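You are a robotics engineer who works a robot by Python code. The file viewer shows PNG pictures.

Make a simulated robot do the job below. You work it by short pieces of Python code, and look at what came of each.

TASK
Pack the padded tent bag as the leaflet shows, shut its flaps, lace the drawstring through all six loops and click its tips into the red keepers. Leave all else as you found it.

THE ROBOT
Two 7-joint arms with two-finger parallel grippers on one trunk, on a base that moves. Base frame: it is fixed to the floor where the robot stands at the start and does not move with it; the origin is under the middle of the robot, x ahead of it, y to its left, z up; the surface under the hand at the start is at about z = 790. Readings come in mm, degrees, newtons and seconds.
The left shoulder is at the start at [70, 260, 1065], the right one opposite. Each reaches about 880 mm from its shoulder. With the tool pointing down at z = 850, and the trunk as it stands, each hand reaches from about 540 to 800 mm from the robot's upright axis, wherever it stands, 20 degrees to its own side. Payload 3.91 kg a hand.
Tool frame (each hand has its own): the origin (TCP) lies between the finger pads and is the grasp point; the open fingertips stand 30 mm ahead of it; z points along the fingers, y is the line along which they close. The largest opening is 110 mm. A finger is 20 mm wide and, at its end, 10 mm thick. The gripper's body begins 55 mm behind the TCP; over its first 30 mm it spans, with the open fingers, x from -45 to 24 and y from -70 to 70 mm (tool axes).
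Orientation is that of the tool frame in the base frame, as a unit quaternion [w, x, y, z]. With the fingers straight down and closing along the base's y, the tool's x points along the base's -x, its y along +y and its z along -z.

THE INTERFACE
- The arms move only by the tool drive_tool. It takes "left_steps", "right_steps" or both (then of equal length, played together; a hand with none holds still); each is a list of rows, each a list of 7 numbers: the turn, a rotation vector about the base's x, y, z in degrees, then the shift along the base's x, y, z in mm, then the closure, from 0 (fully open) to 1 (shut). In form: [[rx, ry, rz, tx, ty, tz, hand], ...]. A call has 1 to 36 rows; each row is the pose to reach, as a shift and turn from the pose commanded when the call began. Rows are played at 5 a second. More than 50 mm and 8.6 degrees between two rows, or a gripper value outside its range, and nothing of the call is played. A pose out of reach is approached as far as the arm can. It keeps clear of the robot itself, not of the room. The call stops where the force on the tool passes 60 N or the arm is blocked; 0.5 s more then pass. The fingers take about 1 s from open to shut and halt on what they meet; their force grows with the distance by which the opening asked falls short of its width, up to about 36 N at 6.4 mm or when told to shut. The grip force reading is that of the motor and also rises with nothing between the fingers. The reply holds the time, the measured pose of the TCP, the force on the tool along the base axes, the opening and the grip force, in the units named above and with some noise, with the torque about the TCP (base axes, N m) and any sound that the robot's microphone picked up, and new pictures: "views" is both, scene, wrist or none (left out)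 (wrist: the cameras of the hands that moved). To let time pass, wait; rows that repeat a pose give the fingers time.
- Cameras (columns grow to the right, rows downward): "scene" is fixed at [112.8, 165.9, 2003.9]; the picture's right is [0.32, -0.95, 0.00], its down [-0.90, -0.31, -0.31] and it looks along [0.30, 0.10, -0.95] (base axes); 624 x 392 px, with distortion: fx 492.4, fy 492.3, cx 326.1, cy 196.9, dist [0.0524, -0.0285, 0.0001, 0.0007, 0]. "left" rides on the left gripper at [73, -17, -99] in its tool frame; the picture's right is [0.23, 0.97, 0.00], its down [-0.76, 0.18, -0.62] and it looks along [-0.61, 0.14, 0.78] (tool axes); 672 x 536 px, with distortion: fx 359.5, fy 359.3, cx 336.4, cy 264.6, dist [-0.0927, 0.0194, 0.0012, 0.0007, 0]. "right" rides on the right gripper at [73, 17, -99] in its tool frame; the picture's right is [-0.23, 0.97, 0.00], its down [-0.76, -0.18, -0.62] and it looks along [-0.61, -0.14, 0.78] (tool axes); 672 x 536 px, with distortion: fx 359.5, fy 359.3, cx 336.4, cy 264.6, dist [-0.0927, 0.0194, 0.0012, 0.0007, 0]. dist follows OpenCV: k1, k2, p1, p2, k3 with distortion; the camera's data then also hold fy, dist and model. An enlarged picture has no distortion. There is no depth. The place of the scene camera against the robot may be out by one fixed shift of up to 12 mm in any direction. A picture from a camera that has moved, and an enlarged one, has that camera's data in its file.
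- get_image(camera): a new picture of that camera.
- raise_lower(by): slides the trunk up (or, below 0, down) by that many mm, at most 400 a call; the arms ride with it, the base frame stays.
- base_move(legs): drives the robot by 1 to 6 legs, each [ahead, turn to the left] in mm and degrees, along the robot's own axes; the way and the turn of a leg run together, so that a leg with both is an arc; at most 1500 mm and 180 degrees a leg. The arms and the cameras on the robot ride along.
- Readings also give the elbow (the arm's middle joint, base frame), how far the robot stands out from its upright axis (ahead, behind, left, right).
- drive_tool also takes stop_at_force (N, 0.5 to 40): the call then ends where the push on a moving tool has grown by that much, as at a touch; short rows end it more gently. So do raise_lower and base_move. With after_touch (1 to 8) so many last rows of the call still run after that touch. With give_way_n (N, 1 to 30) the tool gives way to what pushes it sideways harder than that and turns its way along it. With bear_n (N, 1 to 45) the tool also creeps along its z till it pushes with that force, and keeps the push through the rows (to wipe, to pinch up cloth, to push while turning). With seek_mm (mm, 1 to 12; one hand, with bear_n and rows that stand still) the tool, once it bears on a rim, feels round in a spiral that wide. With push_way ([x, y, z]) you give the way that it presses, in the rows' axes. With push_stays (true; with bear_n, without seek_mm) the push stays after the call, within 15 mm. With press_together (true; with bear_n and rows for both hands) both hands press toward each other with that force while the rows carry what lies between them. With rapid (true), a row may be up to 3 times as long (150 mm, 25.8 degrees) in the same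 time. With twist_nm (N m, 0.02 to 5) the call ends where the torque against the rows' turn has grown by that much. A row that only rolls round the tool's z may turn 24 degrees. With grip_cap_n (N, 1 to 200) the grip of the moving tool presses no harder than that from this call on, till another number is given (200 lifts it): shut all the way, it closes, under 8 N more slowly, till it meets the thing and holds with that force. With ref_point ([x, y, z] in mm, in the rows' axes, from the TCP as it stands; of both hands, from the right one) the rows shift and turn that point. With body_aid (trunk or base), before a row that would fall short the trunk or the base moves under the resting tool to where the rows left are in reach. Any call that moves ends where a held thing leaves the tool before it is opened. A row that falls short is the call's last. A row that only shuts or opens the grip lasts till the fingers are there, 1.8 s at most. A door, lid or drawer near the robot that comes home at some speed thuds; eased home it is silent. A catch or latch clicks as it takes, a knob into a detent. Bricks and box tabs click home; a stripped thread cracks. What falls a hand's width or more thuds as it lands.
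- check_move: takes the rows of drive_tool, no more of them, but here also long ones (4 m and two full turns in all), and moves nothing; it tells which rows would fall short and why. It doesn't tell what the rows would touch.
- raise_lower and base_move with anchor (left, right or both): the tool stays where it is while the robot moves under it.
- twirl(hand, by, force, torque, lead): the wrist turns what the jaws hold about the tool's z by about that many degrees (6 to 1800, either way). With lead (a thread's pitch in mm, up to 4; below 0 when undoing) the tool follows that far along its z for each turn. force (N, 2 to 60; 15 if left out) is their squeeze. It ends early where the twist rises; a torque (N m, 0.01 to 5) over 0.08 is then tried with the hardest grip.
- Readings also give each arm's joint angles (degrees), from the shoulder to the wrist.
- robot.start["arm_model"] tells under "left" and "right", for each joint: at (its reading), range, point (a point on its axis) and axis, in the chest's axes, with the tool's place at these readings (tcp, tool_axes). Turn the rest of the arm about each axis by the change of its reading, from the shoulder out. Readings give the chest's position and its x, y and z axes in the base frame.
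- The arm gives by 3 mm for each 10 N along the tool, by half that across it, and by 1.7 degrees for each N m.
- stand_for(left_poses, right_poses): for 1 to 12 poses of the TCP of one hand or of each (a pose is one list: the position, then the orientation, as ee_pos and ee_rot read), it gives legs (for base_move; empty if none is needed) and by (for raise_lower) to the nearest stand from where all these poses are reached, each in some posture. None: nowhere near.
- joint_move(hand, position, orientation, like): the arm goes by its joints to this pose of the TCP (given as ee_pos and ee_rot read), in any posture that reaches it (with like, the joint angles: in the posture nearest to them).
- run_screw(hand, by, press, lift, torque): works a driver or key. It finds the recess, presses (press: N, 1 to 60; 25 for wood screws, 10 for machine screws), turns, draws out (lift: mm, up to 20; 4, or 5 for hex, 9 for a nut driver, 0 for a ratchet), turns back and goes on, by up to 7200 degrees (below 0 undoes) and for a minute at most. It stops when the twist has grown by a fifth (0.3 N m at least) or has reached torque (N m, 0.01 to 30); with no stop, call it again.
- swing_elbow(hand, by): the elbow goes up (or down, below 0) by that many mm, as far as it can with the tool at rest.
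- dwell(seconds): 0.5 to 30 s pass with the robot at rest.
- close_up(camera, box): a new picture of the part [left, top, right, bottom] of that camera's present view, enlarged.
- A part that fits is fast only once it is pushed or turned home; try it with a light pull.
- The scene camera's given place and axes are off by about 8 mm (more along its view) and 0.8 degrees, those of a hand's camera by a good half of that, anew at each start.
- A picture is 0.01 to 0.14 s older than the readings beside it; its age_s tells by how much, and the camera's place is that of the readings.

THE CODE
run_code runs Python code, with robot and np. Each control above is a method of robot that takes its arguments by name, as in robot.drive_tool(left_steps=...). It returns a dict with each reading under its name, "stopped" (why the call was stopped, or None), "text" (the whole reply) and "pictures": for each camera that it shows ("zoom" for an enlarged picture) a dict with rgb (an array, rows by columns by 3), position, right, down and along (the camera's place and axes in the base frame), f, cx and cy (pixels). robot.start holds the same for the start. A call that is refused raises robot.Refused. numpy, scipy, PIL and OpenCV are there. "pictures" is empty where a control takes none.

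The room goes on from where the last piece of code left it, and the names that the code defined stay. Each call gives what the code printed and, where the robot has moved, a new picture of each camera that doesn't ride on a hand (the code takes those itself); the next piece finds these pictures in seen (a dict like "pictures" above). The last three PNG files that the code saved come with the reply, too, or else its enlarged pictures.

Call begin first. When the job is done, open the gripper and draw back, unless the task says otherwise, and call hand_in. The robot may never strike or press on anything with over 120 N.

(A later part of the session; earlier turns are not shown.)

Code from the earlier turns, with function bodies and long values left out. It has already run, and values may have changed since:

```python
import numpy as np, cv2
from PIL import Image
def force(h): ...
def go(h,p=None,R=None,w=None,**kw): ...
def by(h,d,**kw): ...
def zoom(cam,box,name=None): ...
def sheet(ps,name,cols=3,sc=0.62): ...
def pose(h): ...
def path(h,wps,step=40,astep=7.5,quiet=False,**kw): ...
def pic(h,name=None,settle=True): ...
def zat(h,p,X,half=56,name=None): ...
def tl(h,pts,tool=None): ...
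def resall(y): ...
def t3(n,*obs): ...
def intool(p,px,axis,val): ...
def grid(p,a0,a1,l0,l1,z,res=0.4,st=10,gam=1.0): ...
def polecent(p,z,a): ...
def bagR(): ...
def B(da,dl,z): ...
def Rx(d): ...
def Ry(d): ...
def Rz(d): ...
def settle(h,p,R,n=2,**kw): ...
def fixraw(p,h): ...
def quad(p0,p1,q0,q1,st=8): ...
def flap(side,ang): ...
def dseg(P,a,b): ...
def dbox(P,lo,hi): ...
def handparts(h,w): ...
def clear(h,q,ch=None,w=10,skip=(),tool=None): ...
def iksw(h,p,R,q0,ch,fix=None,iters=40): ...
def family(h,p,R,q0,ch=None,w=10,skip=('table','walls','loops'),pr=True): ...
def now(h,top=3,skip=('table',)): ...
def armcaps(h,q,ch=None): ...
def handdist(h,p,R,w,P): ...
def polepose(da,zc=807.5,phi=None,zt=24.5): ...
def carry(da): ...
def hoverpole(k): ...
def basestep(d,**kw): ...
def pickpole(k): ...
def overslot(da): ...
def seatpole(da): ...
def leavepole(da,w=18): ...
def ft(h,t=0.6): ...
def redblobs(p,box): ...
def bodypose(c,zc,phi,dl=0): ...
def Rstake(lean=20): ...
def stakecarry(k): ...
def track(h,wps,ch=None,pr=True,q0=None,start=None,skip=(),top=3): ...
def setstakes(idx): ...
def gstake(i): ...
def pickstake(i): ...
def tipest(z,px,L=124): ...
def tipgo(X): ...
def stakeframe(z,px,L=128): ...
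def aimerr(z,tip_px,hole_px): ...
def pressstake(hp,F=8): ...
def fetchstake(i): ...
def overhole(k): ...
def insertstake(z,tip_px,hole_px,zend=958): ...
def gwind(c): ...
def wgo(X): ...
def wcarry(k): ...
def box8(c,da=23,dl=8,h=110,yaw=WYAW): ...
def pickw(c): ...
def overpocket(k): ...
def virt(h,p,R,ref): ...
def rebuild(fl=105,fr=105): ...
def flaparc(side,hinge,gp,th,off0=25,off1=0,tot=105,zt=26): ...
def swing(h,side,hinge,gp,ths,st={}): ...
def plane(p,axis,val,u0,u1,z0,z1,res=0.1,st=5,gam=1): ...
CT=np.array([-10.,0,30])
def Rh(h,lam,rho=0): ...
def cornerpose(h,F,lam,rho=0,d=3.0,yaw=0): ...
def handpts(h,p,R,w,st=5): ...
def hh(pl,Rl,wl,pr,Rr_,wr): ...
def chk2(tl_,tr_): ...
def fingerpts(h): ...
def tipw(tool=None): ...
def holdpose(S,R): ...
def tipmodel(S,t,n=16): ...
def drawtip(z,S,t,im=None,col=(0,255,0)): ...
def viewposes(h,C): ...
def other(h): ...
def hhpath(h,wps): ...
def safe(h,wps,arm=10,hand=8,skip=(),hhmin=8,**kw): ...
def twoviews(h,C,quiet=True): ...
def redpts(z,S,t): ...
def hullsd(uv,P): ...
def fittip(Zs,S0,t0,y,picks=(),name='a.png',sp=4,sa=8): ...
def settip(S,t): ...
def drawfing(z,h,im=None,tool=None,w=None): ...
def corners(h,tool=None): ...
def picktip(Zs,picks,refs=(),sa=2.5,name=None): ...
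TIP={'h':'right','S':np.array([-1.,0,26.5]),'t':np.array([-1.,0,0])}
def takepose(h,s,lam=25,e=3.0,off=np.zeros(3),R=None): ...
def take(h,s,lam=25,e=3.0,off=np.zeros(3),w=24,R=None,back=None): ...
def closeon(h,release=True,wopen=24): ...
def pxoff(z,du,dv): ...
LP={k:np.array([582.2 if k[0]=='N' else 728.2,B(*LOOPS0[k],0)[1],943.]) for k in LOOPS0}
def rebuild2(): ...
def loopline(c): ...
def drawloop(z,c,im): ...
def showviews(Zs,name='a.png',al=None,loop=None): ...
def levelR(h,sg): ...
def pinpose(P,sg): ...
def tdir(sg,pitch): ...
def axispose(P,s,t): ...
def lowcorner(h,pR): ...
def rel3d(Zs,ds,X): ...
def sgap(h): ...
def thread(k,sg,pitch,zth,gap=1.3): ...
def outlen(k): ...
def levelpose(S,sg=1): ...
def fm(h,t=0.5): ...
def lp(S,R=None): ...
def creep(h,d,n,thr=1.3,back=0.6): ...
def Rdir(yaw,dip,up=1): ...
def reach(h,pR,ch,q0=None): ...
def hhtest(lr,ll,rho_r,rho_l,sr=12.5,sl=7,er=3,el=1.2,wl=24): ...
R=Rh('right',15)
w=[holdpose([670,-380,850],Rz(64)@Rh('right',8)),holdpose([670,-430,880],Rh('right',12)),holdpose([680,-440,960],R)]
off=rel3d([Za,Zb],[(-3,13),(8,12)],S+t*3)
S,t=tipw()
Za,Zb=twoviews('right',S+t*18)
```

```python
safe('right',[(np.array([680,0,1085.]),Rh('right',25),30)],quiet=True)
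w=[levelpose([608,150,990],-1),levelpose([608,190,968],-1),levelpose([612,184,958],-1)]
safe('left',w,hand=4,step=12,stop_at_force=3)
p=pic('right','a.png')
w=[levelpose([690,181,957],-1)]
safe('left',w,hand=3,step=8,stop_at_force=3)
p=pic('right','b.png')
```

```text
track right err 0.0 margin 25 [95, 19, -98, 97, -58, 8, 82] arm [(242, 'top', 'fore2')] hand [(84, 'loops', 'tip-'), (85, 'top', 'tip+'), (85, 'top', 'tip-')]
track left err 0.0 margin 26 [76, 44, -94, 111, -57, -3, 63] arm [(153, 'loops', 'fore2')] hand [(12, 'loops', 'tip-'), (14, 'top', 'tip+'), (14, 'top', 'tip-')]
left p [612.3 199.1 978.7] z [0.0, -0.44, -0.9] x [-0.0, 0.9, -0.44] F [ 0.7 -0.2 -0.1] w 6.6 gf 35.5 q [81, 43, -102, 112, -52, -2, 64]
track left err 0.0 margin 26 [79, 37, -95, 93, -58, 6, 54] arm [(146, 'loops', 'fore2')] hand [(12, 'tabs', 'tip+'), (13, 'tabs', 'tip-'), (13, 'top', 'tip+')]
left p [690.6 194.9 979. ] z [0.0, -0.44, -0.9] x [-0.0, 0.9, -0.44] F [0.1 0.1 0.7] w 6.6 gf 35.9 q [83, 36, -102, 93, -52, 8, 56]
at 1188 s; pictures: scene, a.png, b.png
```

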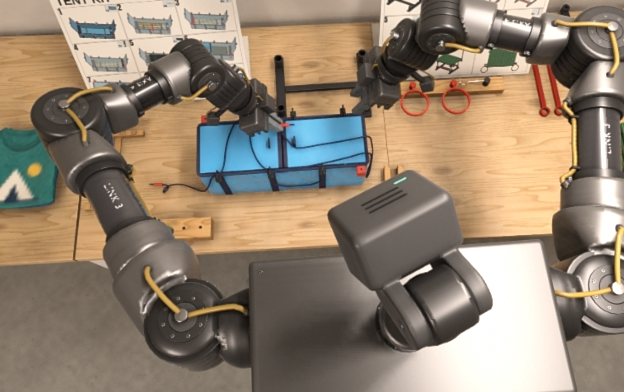

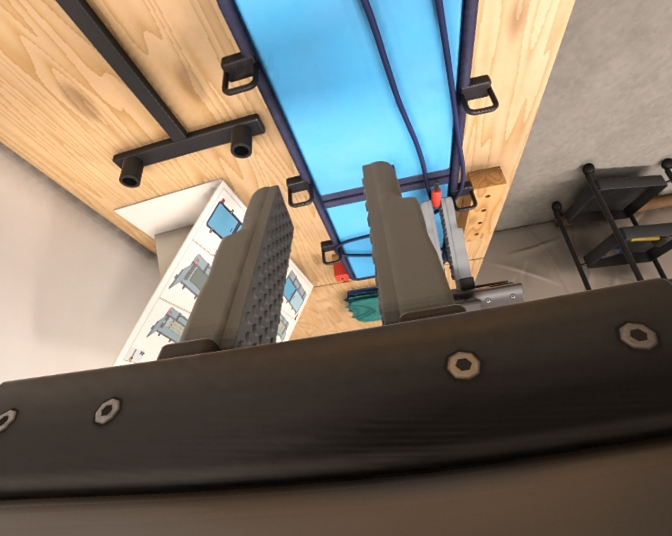

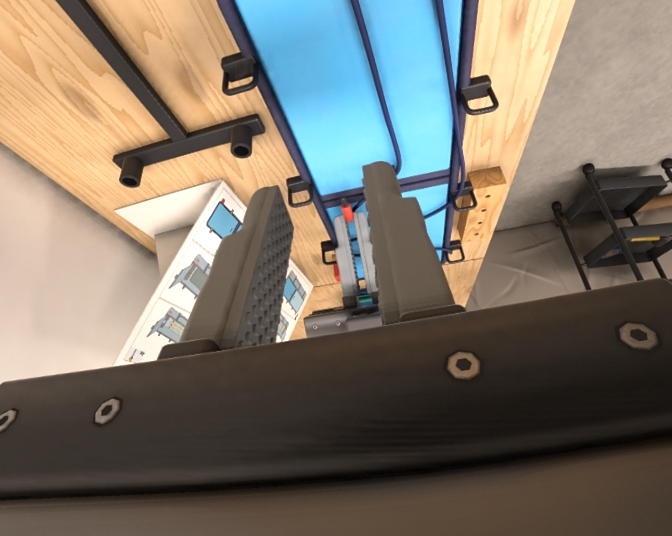

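```python
td=tdir(-1,10); P=LP['F2']+[0,0,2.8]
safe('left',[axispose(P+[-8,0,4],50,td),axispose(P+[0,0,1],50,td),axispose(P,44,td)],hand=1,step=8,stop_at_force=3); print(fm('left'))
z=zoom('scene',[240,100,380,195],'b.png')
Za,Zb=twoviews('right',LP['F2']+[0,8,3]); showviews([Za,Zb],'a.png',loop='F2')
```

```text
track left err 0.0 margin 22 [84, 28, -102, 82, -62, 7, 54] arm [(153, 'loops', 'fore2')] hand [(12, 'top', 'tip-'), (13, 'top', 'tip+'), (14, 'walls', 'tip-')]
left p [727.8 202.6 976.6] z [-0.0, -0.27, -0.96] x [-0.0, 0.96, -0.27] F [ 0.7 -0.5  0.4] w 6.6 gf 35.6 q [86, 28, -105, 83, -60, 8, 55]
[ 0.3  0.8 -0.3]
track right err 0.0 margin 23 [79, 0, -91, 91, -58, -21, 105] arm [(189, 'loops', 'fore2')] hand [(52, 'tabs', 'tip-'), (55, 'tabs', 'tip+'), (67, 'top', 'tip+')]
track right err 0.0 margin 24 [79, 1, -96, 64, -58, 4, 63] arm [(142, 'loops', 'fore2')] hand [(9, 'top', 'tip+'), (21, 'walls', 'tip+'), (23, 'tabs', 'tip+')]
at 1195 s; pictures: scene, b.png, a.png
```

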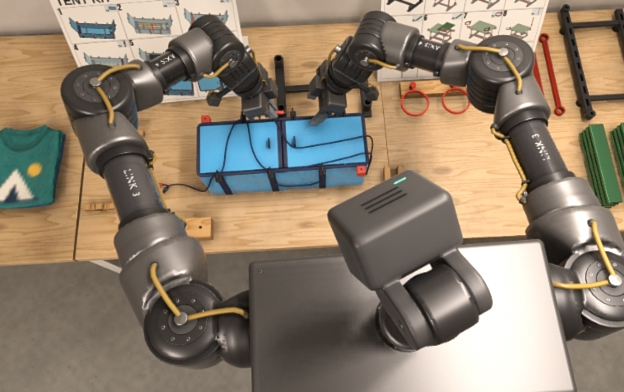

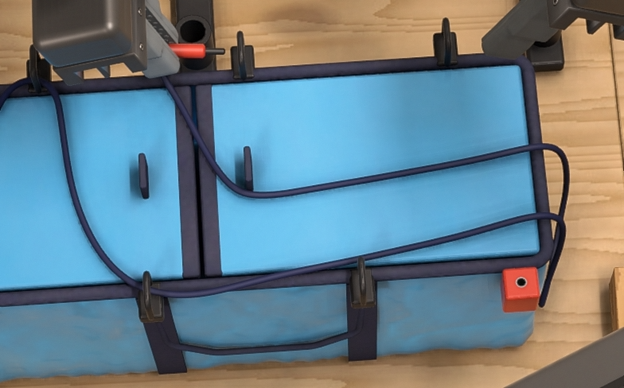

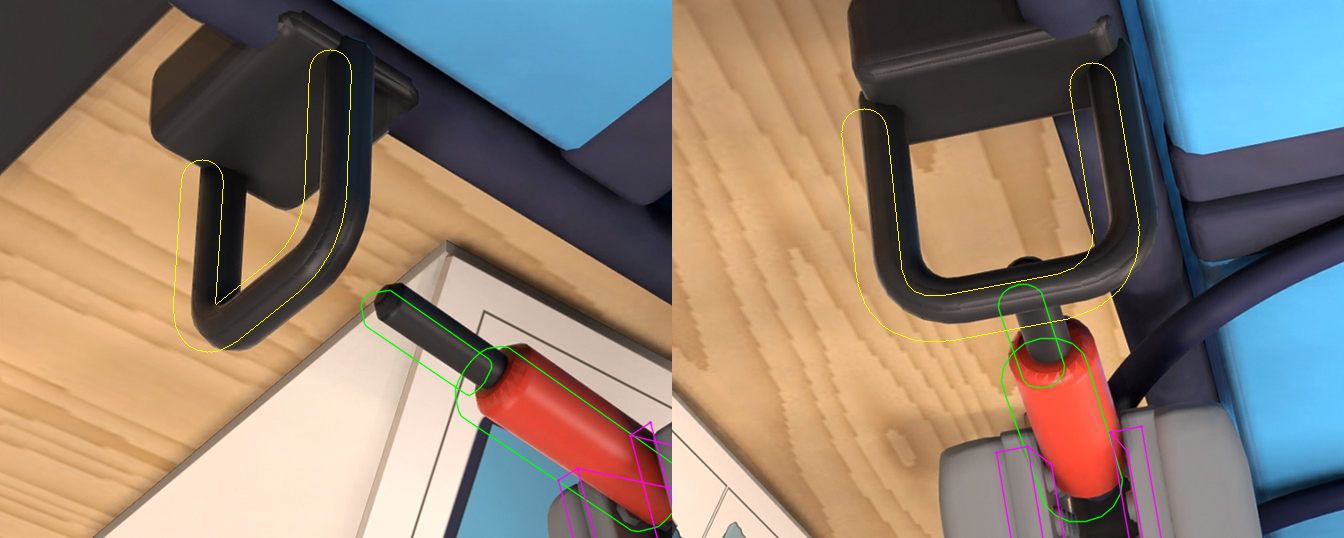

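```python
d=rel3d([Za,Zb],[(5,2),(11,6)],LP['F2']); LP['F2']=LP['F2']+d
s=thread('F2',-1,10,2.8)
p=pic('left'); z=zat('left',p,tipw()[0],half=110)
P=LP['F2']+[0,0,3.1]
r=go('left',*axispose(P,s,tdir(-1,1.0)),astep=2,step=3,stop_at_force=2.5); print(lowcorner('left',pose('left')))
p=pic('right'); Zb=zat('right',p,LP['F2'],half=56)
S,t=tipw(); im=drawloop(Zb,LP['F2'],drawfing(Zb,'left',drawtip(Zb,S,t,cv2.convertScaleAbs(Zb['rgb'],alpha=1.1))))
sheet([im,cv2.convertScaleAbs(z['rgb'],alpha=1.4)],'a.png',cols=2,sc=1)
```

```text
rel [-0.8 -0.   0.8] resid px [-0.   0.1  0.1 -0.1]
station in the loop 10.9, low corner 940.3
   >> stopped in row 8 (left hand): the force on the tool changed by as much as was asked; the commanded pose now lies on the row's line, as far along as the tool got
STOPPED stopped in row 8 (left hand): the force on the tool changed by as much as was asked; the commanded pose now lies on the row's line, as far along as the tool got
left p [727.2 183.2 972.9] z [-0.0, -0.27, -0.96] x [0.0, 0.96, -0.27] F [-0.1 -0.8  0.1] w 6.6 gf 35.7 q [86, 26, -105, 82, -60, 7, 57]
   >> stopped in row 3 (left hand): the force on the tool changed by as much as was asked; the commanded pose now lies on the row's line, as far along as the tool got
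STOPPED stopped in row 3 (left hand): the force on the tool changed by as much as was asked; the commanded pose now lies on the row's line, as far along as the tool got
left p [727.4 182.2 973.5] z [-0.0, -0.29, -0.96] x [-0.0, 0.96, -0.29] F [ 1.1 -0.3 -0.2] w 6.6 gf 36.3 q [85, 26, -104, 82, -59, 8, 56]
941.8741827124946
at 1200 s; pictures: scene, a.png
```

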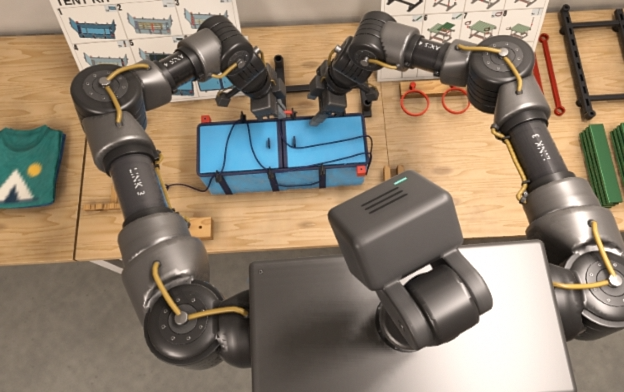

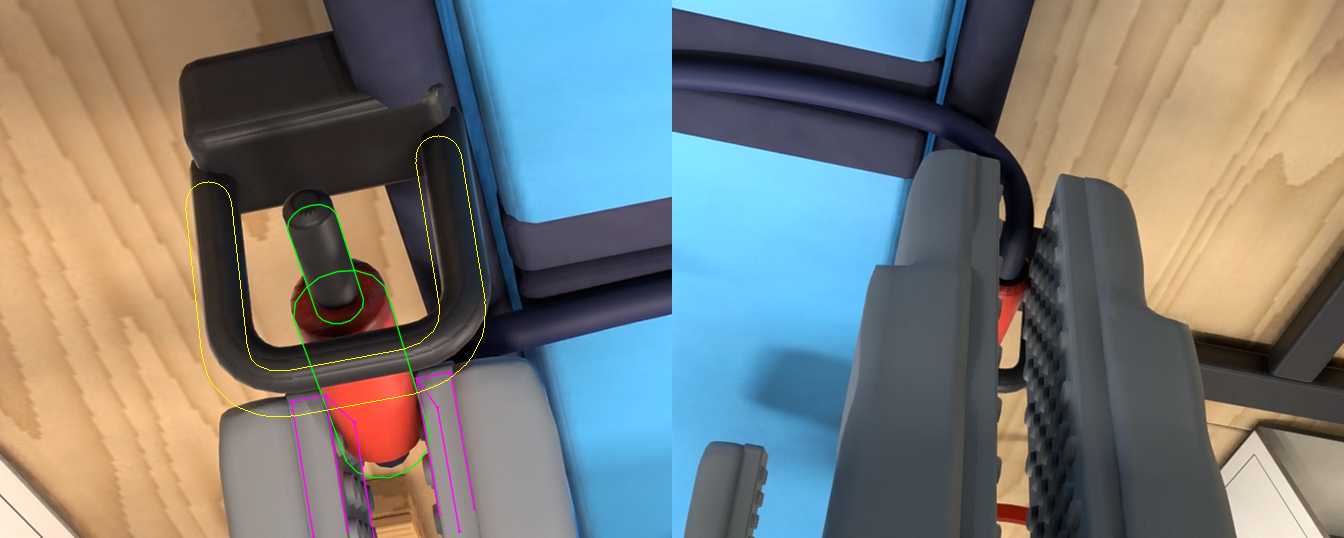

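```python
LP['F2']=LP['F2']+[-0.3,0,-1.4]; print(LP['F2'])
P=LP['F2']+[0,0,2.7]; td=tdir(-1,8)
go('left',*axispose(P,26,td),step=3,quiet=True)
r=go('left',*axispose(P,s,td),step=3,stop_at_force=2.5)
if not r['stopped']:
    r=go('left',*axispose(P+[0,0,0.3],s,tdir(-1,1.0)),astep=2,step=3,stop_at_force=2.5); print(lowcorner('left',pose('left')))
p=pic('left'); z=zat('left',p,tipw()[0],half=110)
p=pic('right'); Zb=zat('right',p,LP['F2'],half=56)
S,t=tipw(); im=drawloop(Zb,LP['F2'],drawfing(Zb,'left',drawtip(Zb,S,t,cv2.convertScaleAbs(Zb['rgb'],alpha=1.1))))
sheet([im,cv2.convertScaleAbs(z['rgb'],alpha=1.4)],'a.png',cols=2,sc=1)
```

```text
[727.1 149.3 942.4]
   >> stopped in row 6 (left hand): the force on the tool changed by as much as was asked; the commanded pose now lies on the row's line, as far along as the tool got
STOPPED stopped in row 6 (left hand): the force on the tool changed by as much as was asked; the commanded pose now lies on the row's line, as far along as the tool got
left p [726.6 174.2 971. ] z [0.01, -0.32, -0.95] x [0.0, 0.95, -0.32] F [-0.  -1.2  0.8] w 6.6 gf 35.9 q [84, 26, -104, 82, -58, 7, 56]
at 1204 s; pictures: scene, a.png
```

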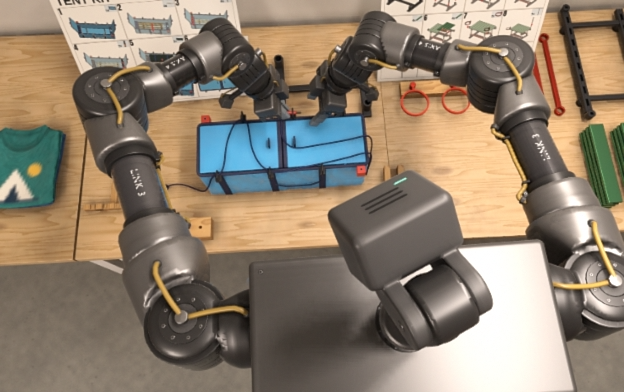

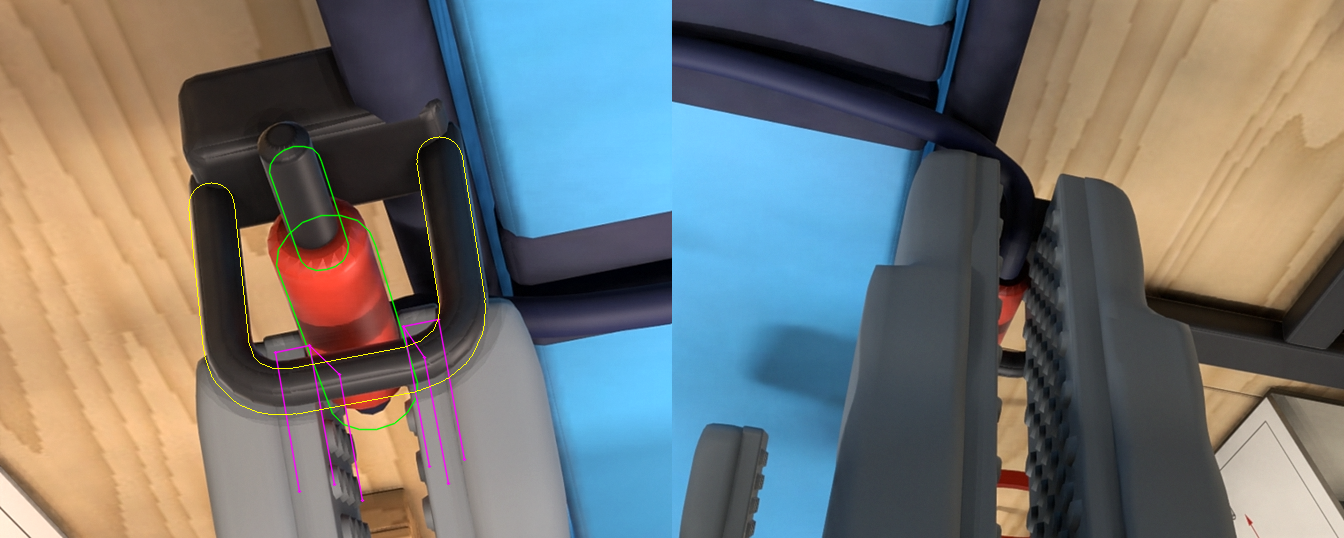

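```python
P=LP['F2']+[0,0,2.7]; td=tdir(-1,10)
go('left',*axispose(P,s+5,td),step=3,astep=2,quiet=True)
go('left',*axispose(P,45,td),step=5,quiet=True,stop_at_force=4)
safe('left',[axispose([750,228,956],0,td),axispose([765,240,954],0,td)],hand=3,step=8,stop_at_force=3,quiet=True)
z1=zoom('scene',[230,90,330,165],'b.png')
safe('left',[axispose([735,222,954],0,td),axispose(P,55,td),axispose(P,40,td)],hand=1,step=8,stop_at_force=3,quiet=True)
r=go('left',*axispose(P,s,td),step=3,stop_at_force=2.5)
p=pic('left'); z=zat('left',p,tipw()[0],half=130)
p=pic('right'); Zb=zat('right',p,LP['F2'],half=56)
S,t=tipw(); im=drawloop(Zb,LP['F2'],drawfing(Zb,'left',drawtip(Zb,S,t,cv2.convertScaleAbs(Zb['rgb'],alpha=1.1))))
sheet([im,cv2.convertScaleAbs(z['rgb'],alpha=1.4)],'a.png',cols=2,sc=1)
```

```text
track left err 0.0 margin 21 [85, 29, -103, 70, -63, 13, 43] arm [(155, 'loops', 'fore2')] hand [(13, 'top', 'tip-'), (19, 'top', 'tip+'), (19, 'walls', 'tip-')]
track left err 0.0 margin 22 [84, 28, -102, 82, -62, 6, 54] arm [(154, 'loops', 'fore2')] hand [(10, 'top', 'tip-'), (11, 'top', 'tip+'), (13, 'walls', 'tip-')]
left p [726.6 169.6 969.9] z [-0.0, -0.28, -0.96] x [0.0, 0.96, -0.28] F [-0.5  0.4  0.2] w 6.6 gf 35.9 q [85, 24, -104, 81, -60, 7, 57]
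at 1216 s; pictures: scene, b.png, a.png
```

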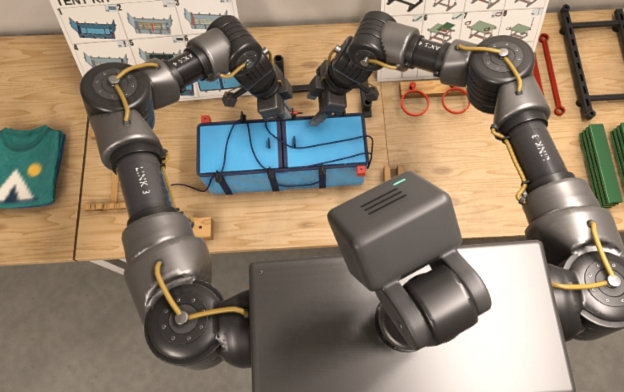

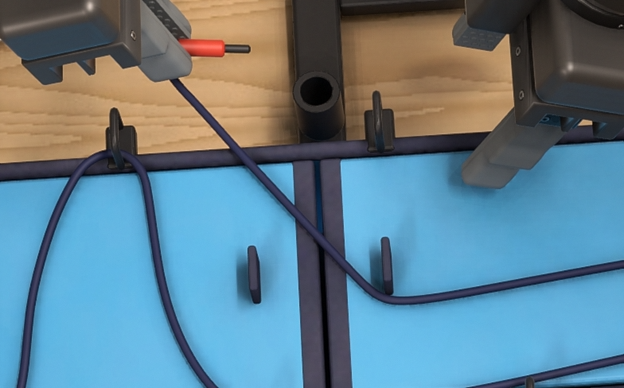

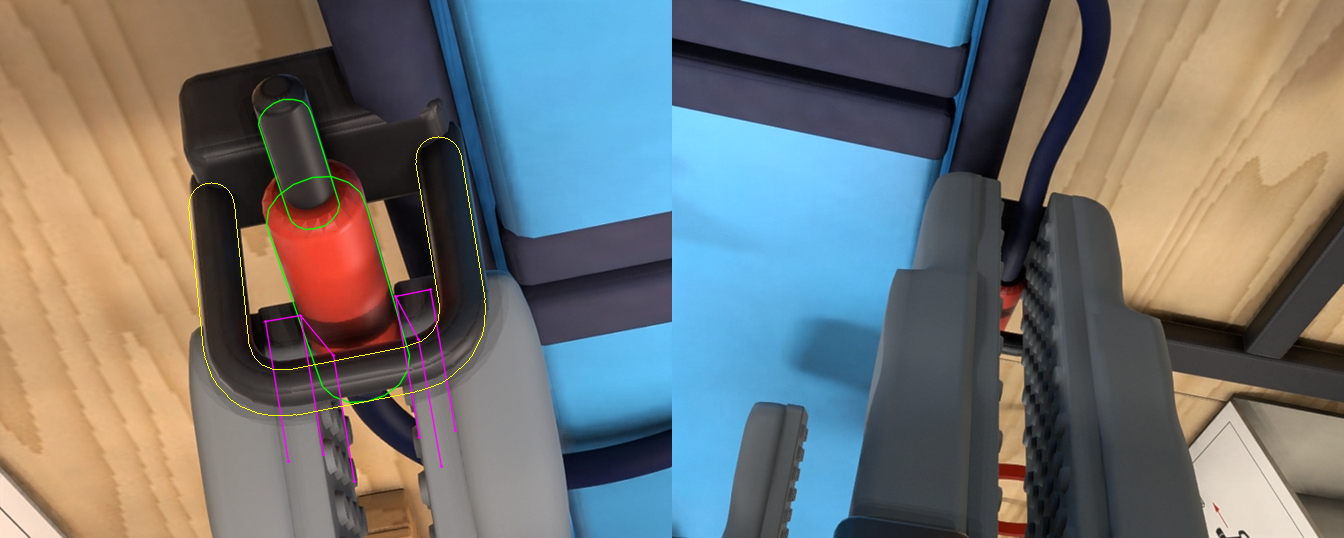

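```python
r=go('left',*axispose(P+[0,0,0.5],s,tdir(-1,0.5)),astep=2,step=3,stop_at_force=2.5); print(lowcorner('left',pose('left')))
creep('left',(0,-1,0),6,back=0.8)
p=pic('right'); Zb=zat('right',p,LP['F2'],half=56); showviews([Zb],'a.png',loop='F2')
```

```text
left p [726.4 176.2 966.8] z [0.0, -0.43, -0.9] x [0.0, 0.9, -0.43] F [0.  0.3 0.8] w 6.6 gf 35.6 q [82, 30, -101, 82, -54, 10, 53]
935.5705444030613
 creep 1 0.1 -0.6 [-0.4 -0.1  0.6]
 creep 2 1.5 0.1 [0.6 0.6 0.6]
 creep 3 2.8 1.4 [-0.2  1.9 -1. ]
at 1223 s; pictures: scene, a.png
```

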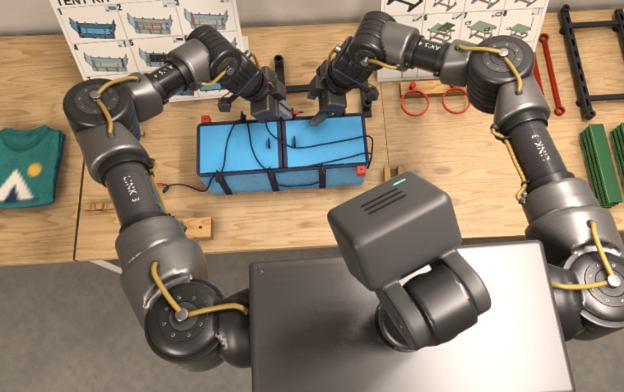

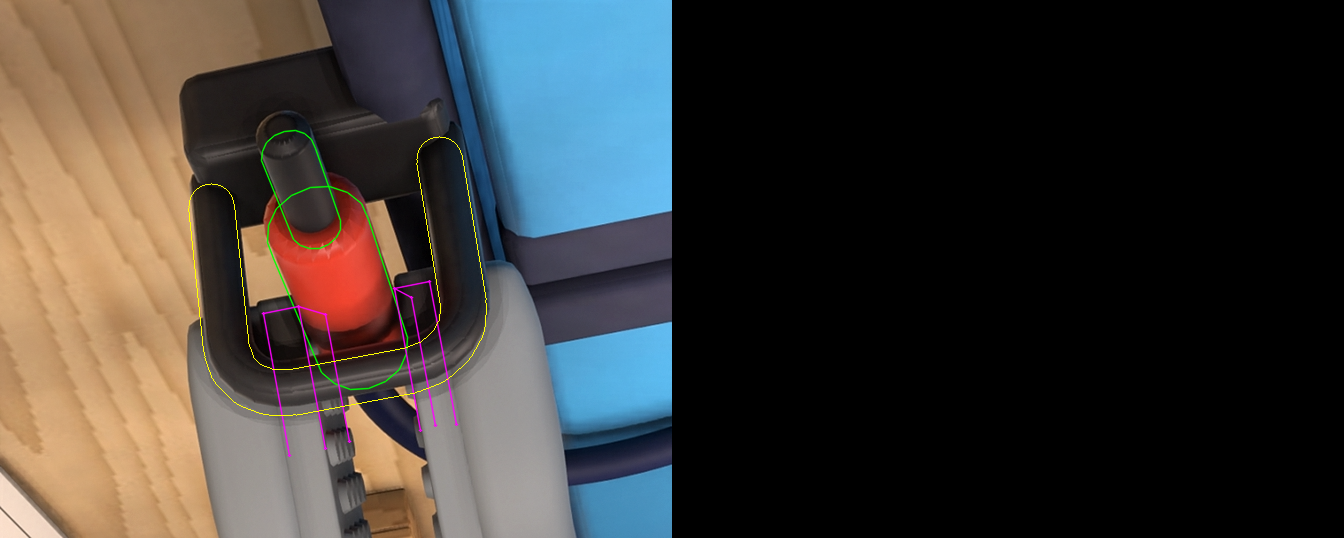

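```python
def approach(h,k,Zb,du,dv,lam=24,e=0.7,zmin=935.4):
    sg=1 if h=='left' else -1
    off=pxoff(Zb,du,dv); pt,Rt=takepose(h,13.5,lam,e,off); lc=lowcorner(h,(pt,Rt)); print('off',off,'low corner',lc)
    if lc<zmin: pt=pt+[0,0,zmin-lc]
    r=safe(h,[(pt+[0,sg*14,10],Rt,18),(pt+[0,sg*3.5,0.3],Rt,18)],hhmin=4,hand=0,quiet=True,step=8,stop_at_force=3)
    print(force(h),force(other(h)))
    if not r['stopped']: creep(h,(0,-sg*1.2,0),7,back=1.1)
    print(pose(h)[0]-pt)
    S,t=tipw(); pl,Rl=pose(h); c=pl+Rl@CT; print('corner station',(c-S)@t,'corner-axis',c-(S+t*((c-S)@t)),'low',lowcorner(h,pose(h)))
    p=pic(h); Zc=zat(h,p,LP[k],half=80)
    im=drawfing(Zc,h,drawtip(Zc,S,t,cv2.convertScaleAbs(Zc['rgb'],alpha=1.5 if h=='left' else 1.3))); Image.fromarray(im).save('a.png')
    return Zc
Zc=approach('right','F2',Zb,-3,-15)
```

```text
off [ 0.  -0.6 -1.1] low corner 935.5287024233977
hand-hand (9.5, 'tip-')
track right err 0.0 margin 18 [79, -5, -97, 56, -58, 5, 62] arm [(137, 'loops', 'fore2')] hand [(2, 'top', 'tip+'), (5, 'walls', 'tip+'), (8, 'loops', 'tip+')]
[-0.1 -0.6 -0.4] [-0.8  0.2 -1.4]
 creep 1 1.3 -0.1 [ 0.   0.9 -0.7]
 creep 2 3.0 0.1 [0.7 0.6 0.5]
 creep 3 3.2 1.0 [-0.1 -0.3  0.3]
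 creep 4 6.2 0.8 [-0.3 -0.1  0.2]
 creep 5 4.4 1.3 [-0.1 -0.6 -0.6]
[-0.1  0.3  0.3]
corner station 13.524884020151 corner-axis [-0.1  0.  -1.6] low 935.7706953014107
at 1231 s; pictures: scene, a.png
```

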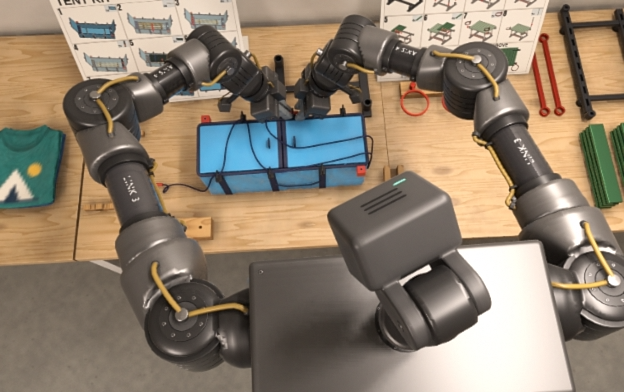

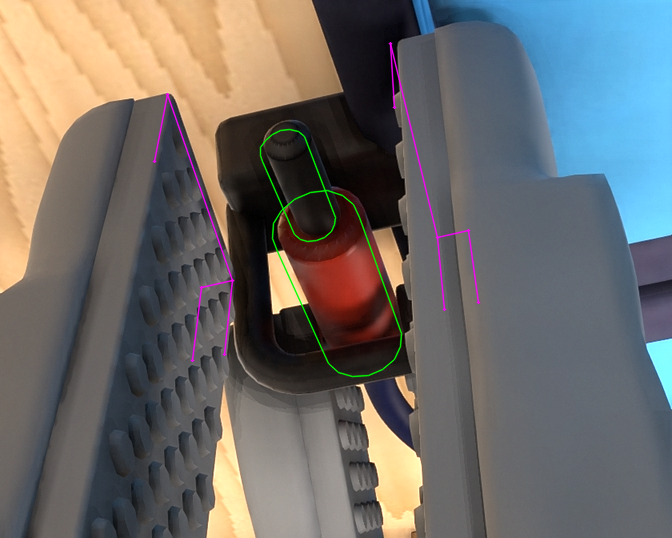

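```python
def finish(h,Zc,du,dv,trim=(0,0,0)):
    g=other(h); sg=1 if h=='left' else -1
    if np.any(trim): by(h,trim,quiet=True,stop_at_force=3)
    TIP['off']=pxoff(Zc,du,dv); closeon(h,wopen=20)
    p=pose(g)[0]; path(g,[(p+[0,-sg*6,6],None,None),(p+[0,-sg*26,46],None,None)],step=10,quiet=True)
    r=by(h,(0,sg*14,-0.2),step=3,stop_at_force=3.5,quiet=True)
    if not r['stopped']: r=by(h,(0,sg*20,6),step=5,stop_at_force=3.5)
    return r
r=finish('right',Zc,4,-7,(-0.3,0.5,0))
p=pic('left','a.png'); z1=zoom('scene',[240,100,380,195],'b.png')
```

```text
right w 6.2 gf 35.9 F [-1.4 -0.5  0.3]
other F [ 0.1  0.5 -1.8] w 6.6
left w 19.4 gf 0.1 F [-0.6  0.5 -0.1]
holder w 6.2 TIP [-22.3   0.   34. ] [0.92, 0.0, -0.39]
right p [727.5  91.4 973.4] z [0.01, 0.4, -0.92] x [0.0, -0.92, -0.4] F [0.  0.  1.1] w 6.2 gf 36.1 q [81, 0, -100, 64, -56, 6, 66]
at 1239 s; pictures: scene, a.png, b.png
```

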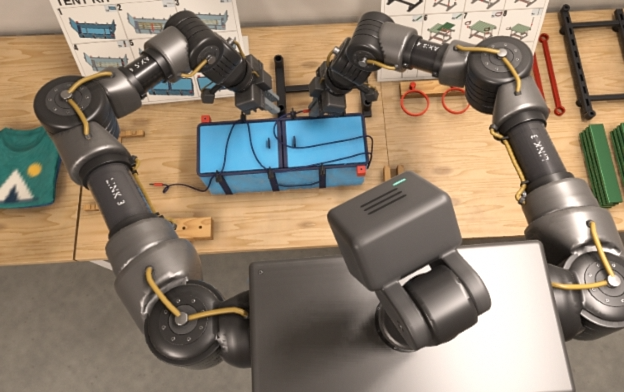

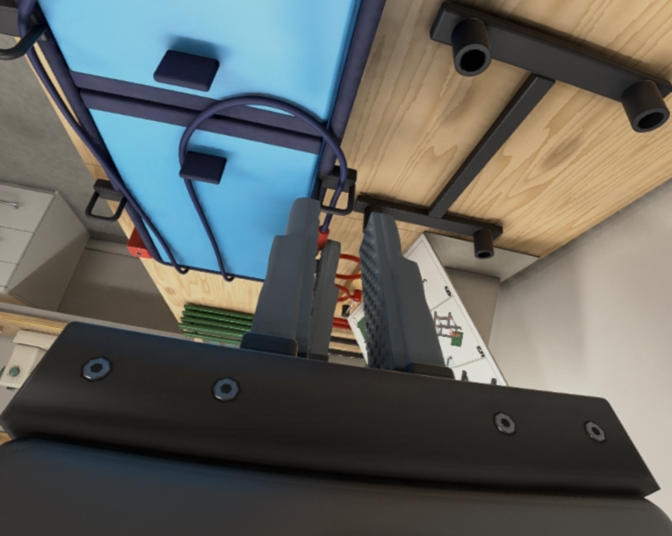

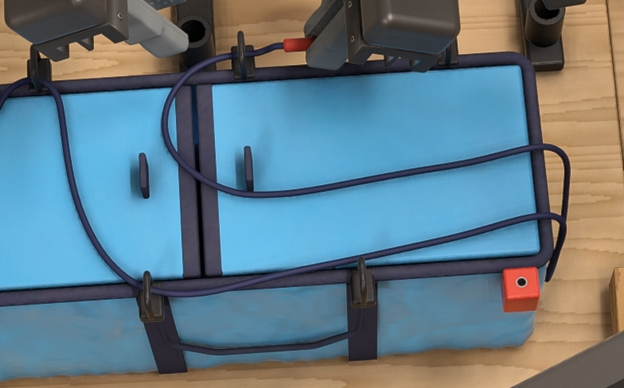

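```python
safe('left',[(np.array([660,260,1090.]),Rh('left',25),30)],quiet=True)
Rr=pose('right')[1]
def rp(S,R=None): return holdpose(S,Rr if R is None else R)
r=safe('right',[rp([722,100,975]),rp([705,20,1000]),rp([685,-80,1015])],step=8,stop_at_force=3); print(outlen('F2'))
z1=zoom('scene',[260,100,420,215],'a.png')
if not r['stopped']:
    r=safe('right',[rp([665,-190,1020],Rh('right',20))],step=8,stop_at_force=3); print(outlen('F2'))
    z2=zoom('scene',[260,100,420,215],'b.png')
```

```text
track left err 0.0 margin 22 [96, 48, -99, 107, -62, 15, 61] arm [(196, 'loops', 'fore2')] hand [(52, 'tabs', 'tip-'), (63, 'top', 'tip-'), (64, 'loops', 'tip+')]
track right err 0.0 margin 25 [88, 33, -98, 100, -59, 6, 68] arm [(156, 'loops', 'fore2')] hand [(20, 'top', 'tip+'), (20, 'top', 'tip-'), (23, 'loops', 'tip+')]
right p [ 685.3 -113.6 1038.4] z [0.01, 0.4, -0.92] x [0.0, -0.92, -0.4] F [-0.3 -0.1  0.1] w 6.2 gf 36.0 q [87, 33, -97, 100, -60, 5, 68]
244.1211690123723
track right err 0.0 margin 21 [92, 46, -101, 105, -63, 9, 61] arm [(288, 'top', 'fore2')] hand [(125, 'top', 'tip+'), (125, 'top', 'tip-'), (132, 'walls', 'tip+')]
right p [ 664.9 -222.2 1043.7] z [-0.0, 0.35, -0.94] x [-0.0, -0.94, -0.35] F [-0.3  0.  -0.2] w 6.2 gf 35.7 q [89, 46, -98, 105, -65, 8, 60]
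353.3780442152691
at 1255 s; pictures: scene, a.png, b.png
```

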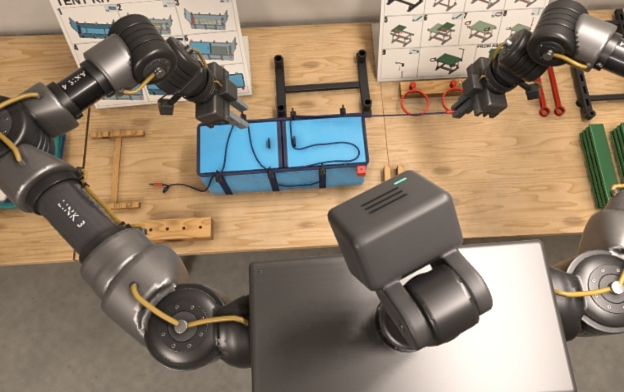

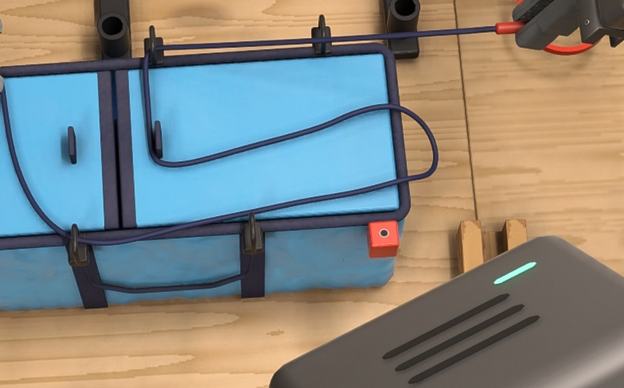

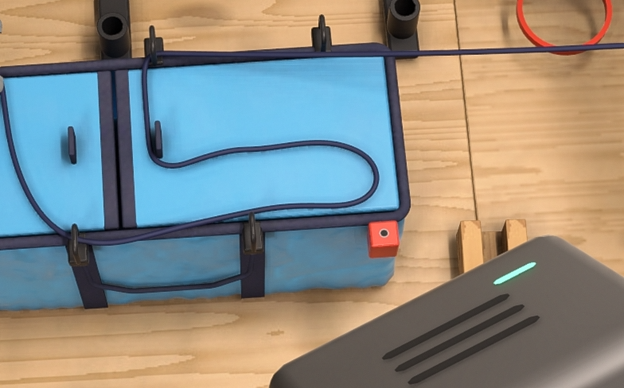

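```python
r=safe('right',[rp([645,-330,1015],Rh('right',17)),rp([625,-460,1005],Rh('right',14))],step=10,stop_at_force=3); print(outlen('F2'))
z2=zoom('scene',[230,100,390,215],'b.png')
```

```text
track right err 0.0 margin 11 [95, 69, -107, 89, -73, 15, 21] arm [(334, 'leaflet', 'fore2')] hand [(212, 'table', 'tip+'), (212, 'table', 'tip-'), (222, 'top', 'tip+')]
right p [ 624.2 -491.2 1031.4] z [-0.0, 0.25, -0.97] x [0.0, -0.97, -0.25] F [-0.2 -0.6 -0.3] w 6.2 gf 35.9 q [94, 69, -105, 88, -74, 15, 20]
621.3139725907207
at 1267 s; pictures: scene, b.png
```

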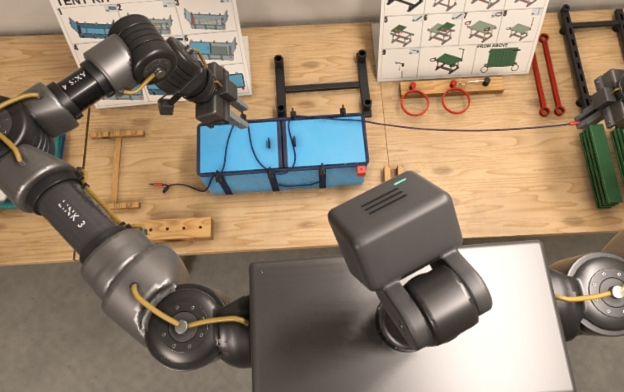

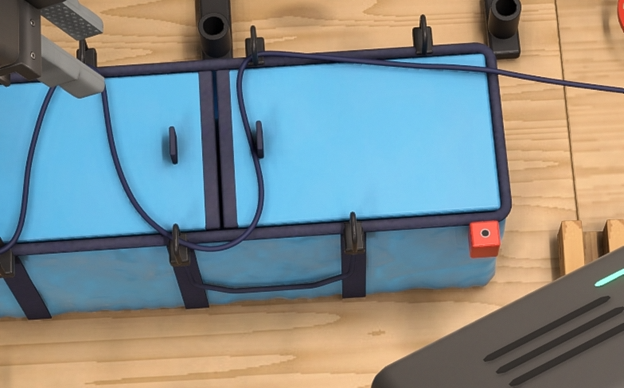

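```python
r=safe('right',[rp([618,-506,1000],Rh('right',12))],step=6,stop_at_force=3); print(outlen('F2'))
z2=zoom('scene',[190,100,380,215],'b.png')
```

```text
track right err 0.0 margin 9 [96, 70, -108, 82, -75, 15, 13] arm [(376, 'table', 'fore2')] hand [(208, 'table', 'tip+'), (208, 'table', 'tip-'), (232, 'table', 'fin+')]
right p [ 619.5 -535.6 1029.2] z [-0.01, 0.21, -0.98] x [0.0, -0.98, -0.21] F [-0.9 -0.2 -0.8] w 6.2 gf 35.8 q [97, 70, -110, 82, -75, 16, 13]
666.9050407256673
at 1269 s; pictures: scene, b.png
```

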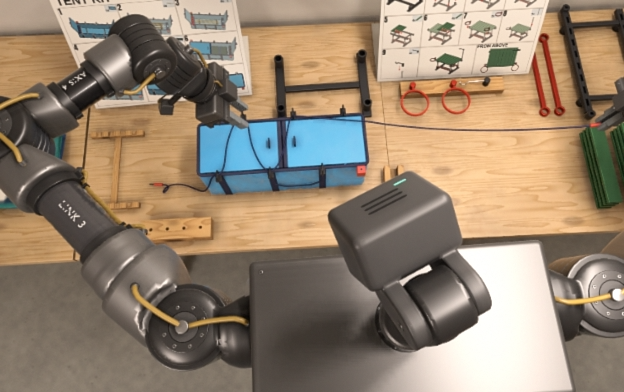

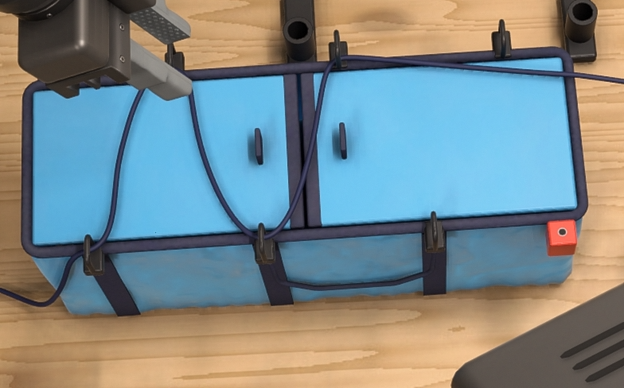

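```python
r=safe('right',[rp([665,-330,1040],Rh('right',18)),rp([675,-120,1070],Rh('right',21)),rp([645,0,1050],Rh('right',23)),levelpose([622,70,1010],-1)],step=15,stop_at_force=4)
z=zoom('scene',[260,90,460,215],'b.png')
S,t=tipw(); Za,Zb=twoviews('left',S+t*8); showviews([Za,Zb],'a.png')
```

```text
track right err 0.0 margin 10 [88, 14, -99, 104, -58, -4, 89] arm [(224, 'top', 'fore2')] hand [(66, 'loops', 'tip+'), (67, 'top', 'tip+'), (67, 'top', 'tip-')]
right p [ 621.7   35.9 1032.1] z [-0.0, 0.39, -0.92] x [0.0, -0.92, -0.39] F [ 0.2 -0.4 -0.6] w 6.2 gf 36.4 q [86, 14, -95, 104, -62, -5, 88]
hand-hand (15.8, 'tip+')
track left err 0.0 margin 6 [97, 23, -100, 138, -56, -23, 130] arm [(254, 'loops', 'fore2')] hand [(108, 'loops', 'tip+'), (108, 'loops', 'tip-'), (110, 'tabs', 'tip+')]
hand-hand (20.1, 'fin+')
track left err 0.0 margin 11 [87, 33, -97, 113, -58, -1, 77] arm [(207, 'loops', 'fore2')] hand [(61, 'loops', 'tip-'), (61, 'tabs', 'tip+'), (73, 'top', 'tip+')]
at 1300 s; pictures: scene, b.png, a.png
```

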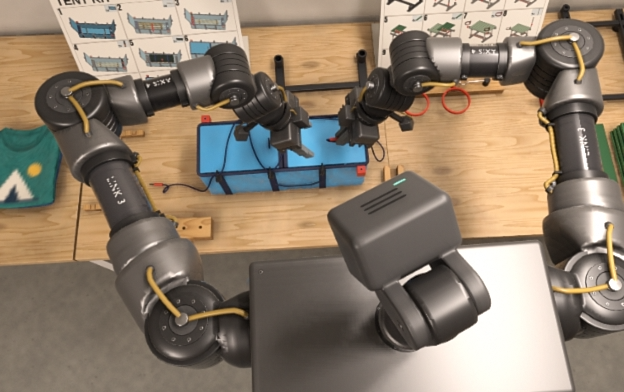

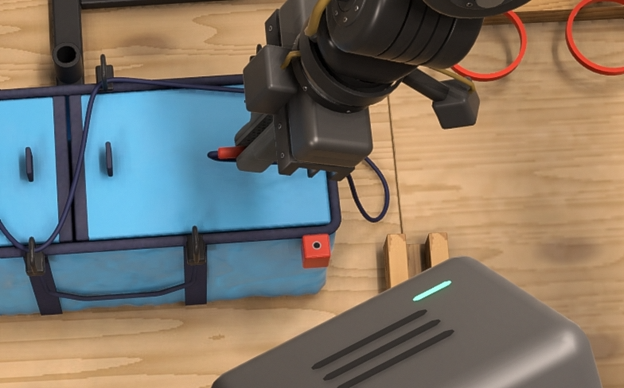

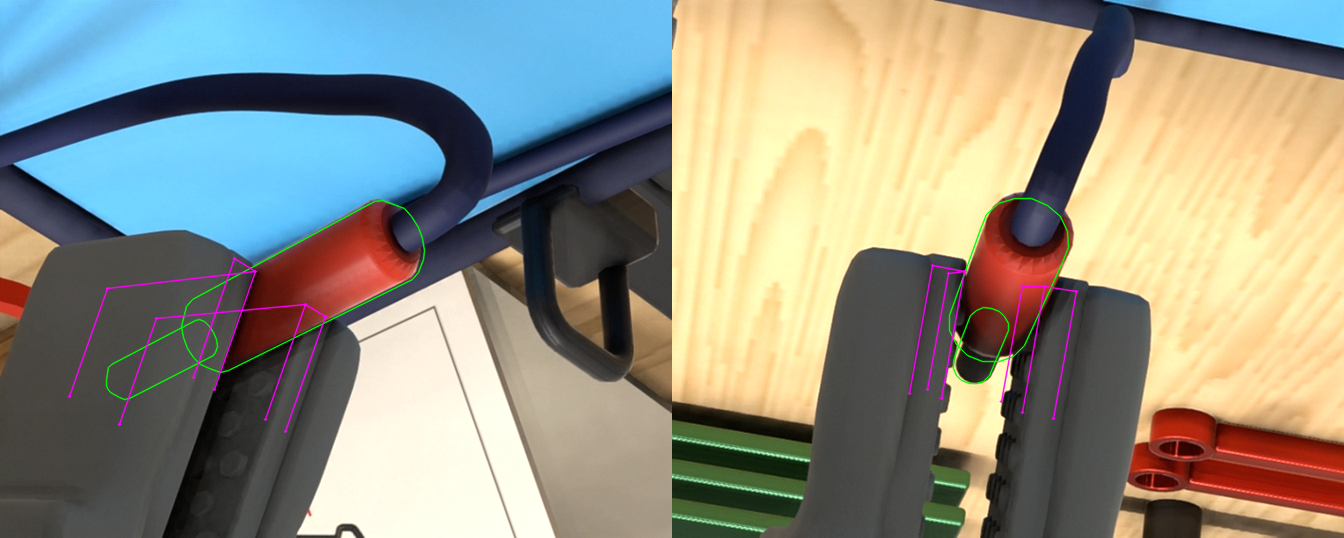

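```python
S,t=tipw(); print(sgap('right'))
off=rel3d([Za,Zb],[(-3,1),(2,-4)],S+t*3)
take('left',7,lam=25,e=1.3,off=off); TIP['off']=off
closeon('left'); by('right',(0,-30,15),quiet=True)
print(sgap('left'))
S,t=tipw(); Za,Zb=twoviews('right',S+t*18); showviews([Za,Zb],'a.png')
```

```text
12.885634440734643
rel [ 0.3 -0.5 -0.5] resid px [-0.3 -1.8  0.6  1.7]
hand-hand (17.3, 'tip+')
track left err 0.0 margin 25 [88, 28, -97, 111, -58, -1, 81] arm [(210, 'loops', 'fore2')] hand [(57, 'loops', 'tip-'), (69, 'loops', 'tip+'), (73, 'tabs', 'tip+')]
left w 6.7 gf 35.9 F [-2.5  0.6  0.6]
other F [ 3.2  0.1 -0.2] w 6.2
right w 23.7 gf 0.0 F [-0.2  0.2 -0.5]
holder w 6.7 TIP [-3.4  0.  25.5] [-0.91, 0.0, 0.42]
7.81985653488976
hand-hand (20.6, 'tip-')
track right err 0.0 margin 14 [96, 11, -99, 130, -59, -25, 136] arm [(249, 'top', 'fore2')] hand [(92, 'top', 'tip+'), (92, 'top', 'tip-'), (93, 'keepers', 'tip+')]
track right err 0.0 margin 17 [89, 23, -98, 110, -58, -2, 86] arm [(236, 'top', 'fore2')] hand [(72, 'top', 'tip+'), (72, 'top', 'tip-'), (73, 'keepers', 'tip+')]
at 1312 s; pictures: scene, a.png
```

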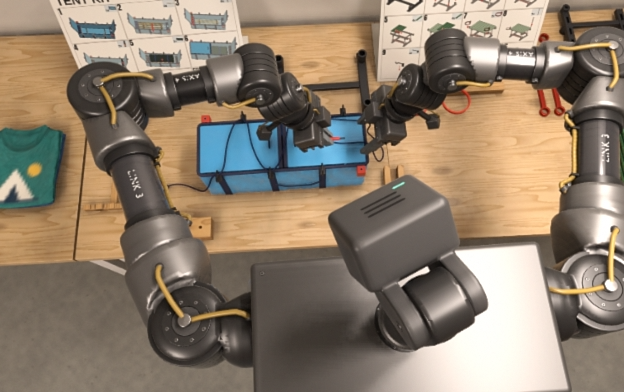

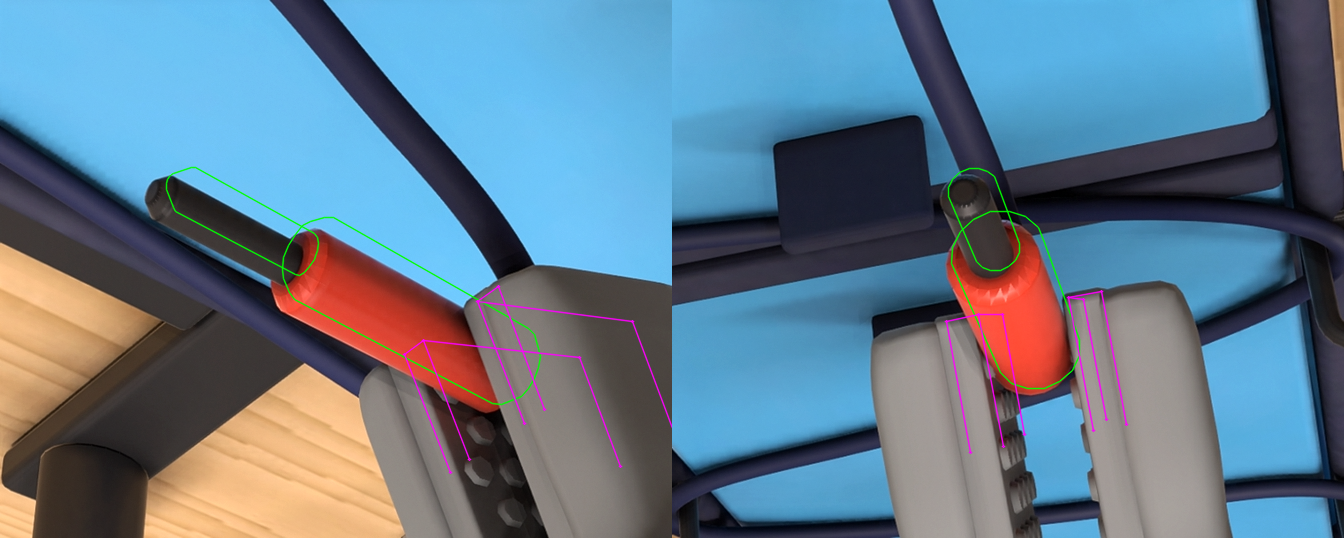

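```python
safe('right',[(np.array([600,-50,1085.]),Rh('right',25),30)],quiet=True)
LP['N3']=np.array([580.3,88.5,942.5])
td=tdir(-1,10); P=LP['N3']+[0,0,2.7]
safe('left',[levelpose([612,140,990],-1),axispose([600,168,968],0,td),axispose(P+[2,0,4],70,td),axispose(P,44,td)],hand=1,step=10,stop_at_force=3); print(fm('left'))
z=zoom('scene',[260,100,400,195],'b.png')
Za,Zb=twoviews('right',LP['N3']+[0,8,3]); showviews([Za,Zb],'a.png',loop='N3')
```

```text
track right err 0.0 margin 24 [95, 29, -97, 120, -59, 1, 92] arm [(254, 'top', 'fore2')] hand [(88, 'top', 'tip+'), (88, 'top', 'tip-'), (90, 'keepers', 'tip+')]
track left err 0.0 margin 21 [85, 29, -104, 117, -62, -11, 84] arm [(156, 'loops', 'fore2')] hand [(12, 'top', 'tip+'), (12, 'top', 'tip-'), (14, 'walls', 'tip+')]
left p [581.5 141.5 976.8] z [-0.0, -0.26, -0.97] x [-0.0, 0.97, -0.26] F [ 0.6 -0.5  0. ] w 6.7 gf 36.6 q [84, 29, -102, 117, -63, -11, 84]
[-0.6 -0.7  0.3]
track right err 0.0 margin 17 [87, 0, -102, 126, -61, -36, 140] arm [(225, 'loops', 'fore2')] hand [(68, 'loops', 'tip-'), (80, 'loops', 'tip+'), (87, 'loops', 'fin-')]
track right err 0.0 margin 20 [78, 16, -98, 109, -58, -14, 87] arm [(164, 'top', 'fore2')] hand [(9, 'top', 'tip-'), (22, 'walls', 'tip-'), (25, 'loops', 'tip-')]
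at 1325 s; pictures: scene, b.png, a.png
```

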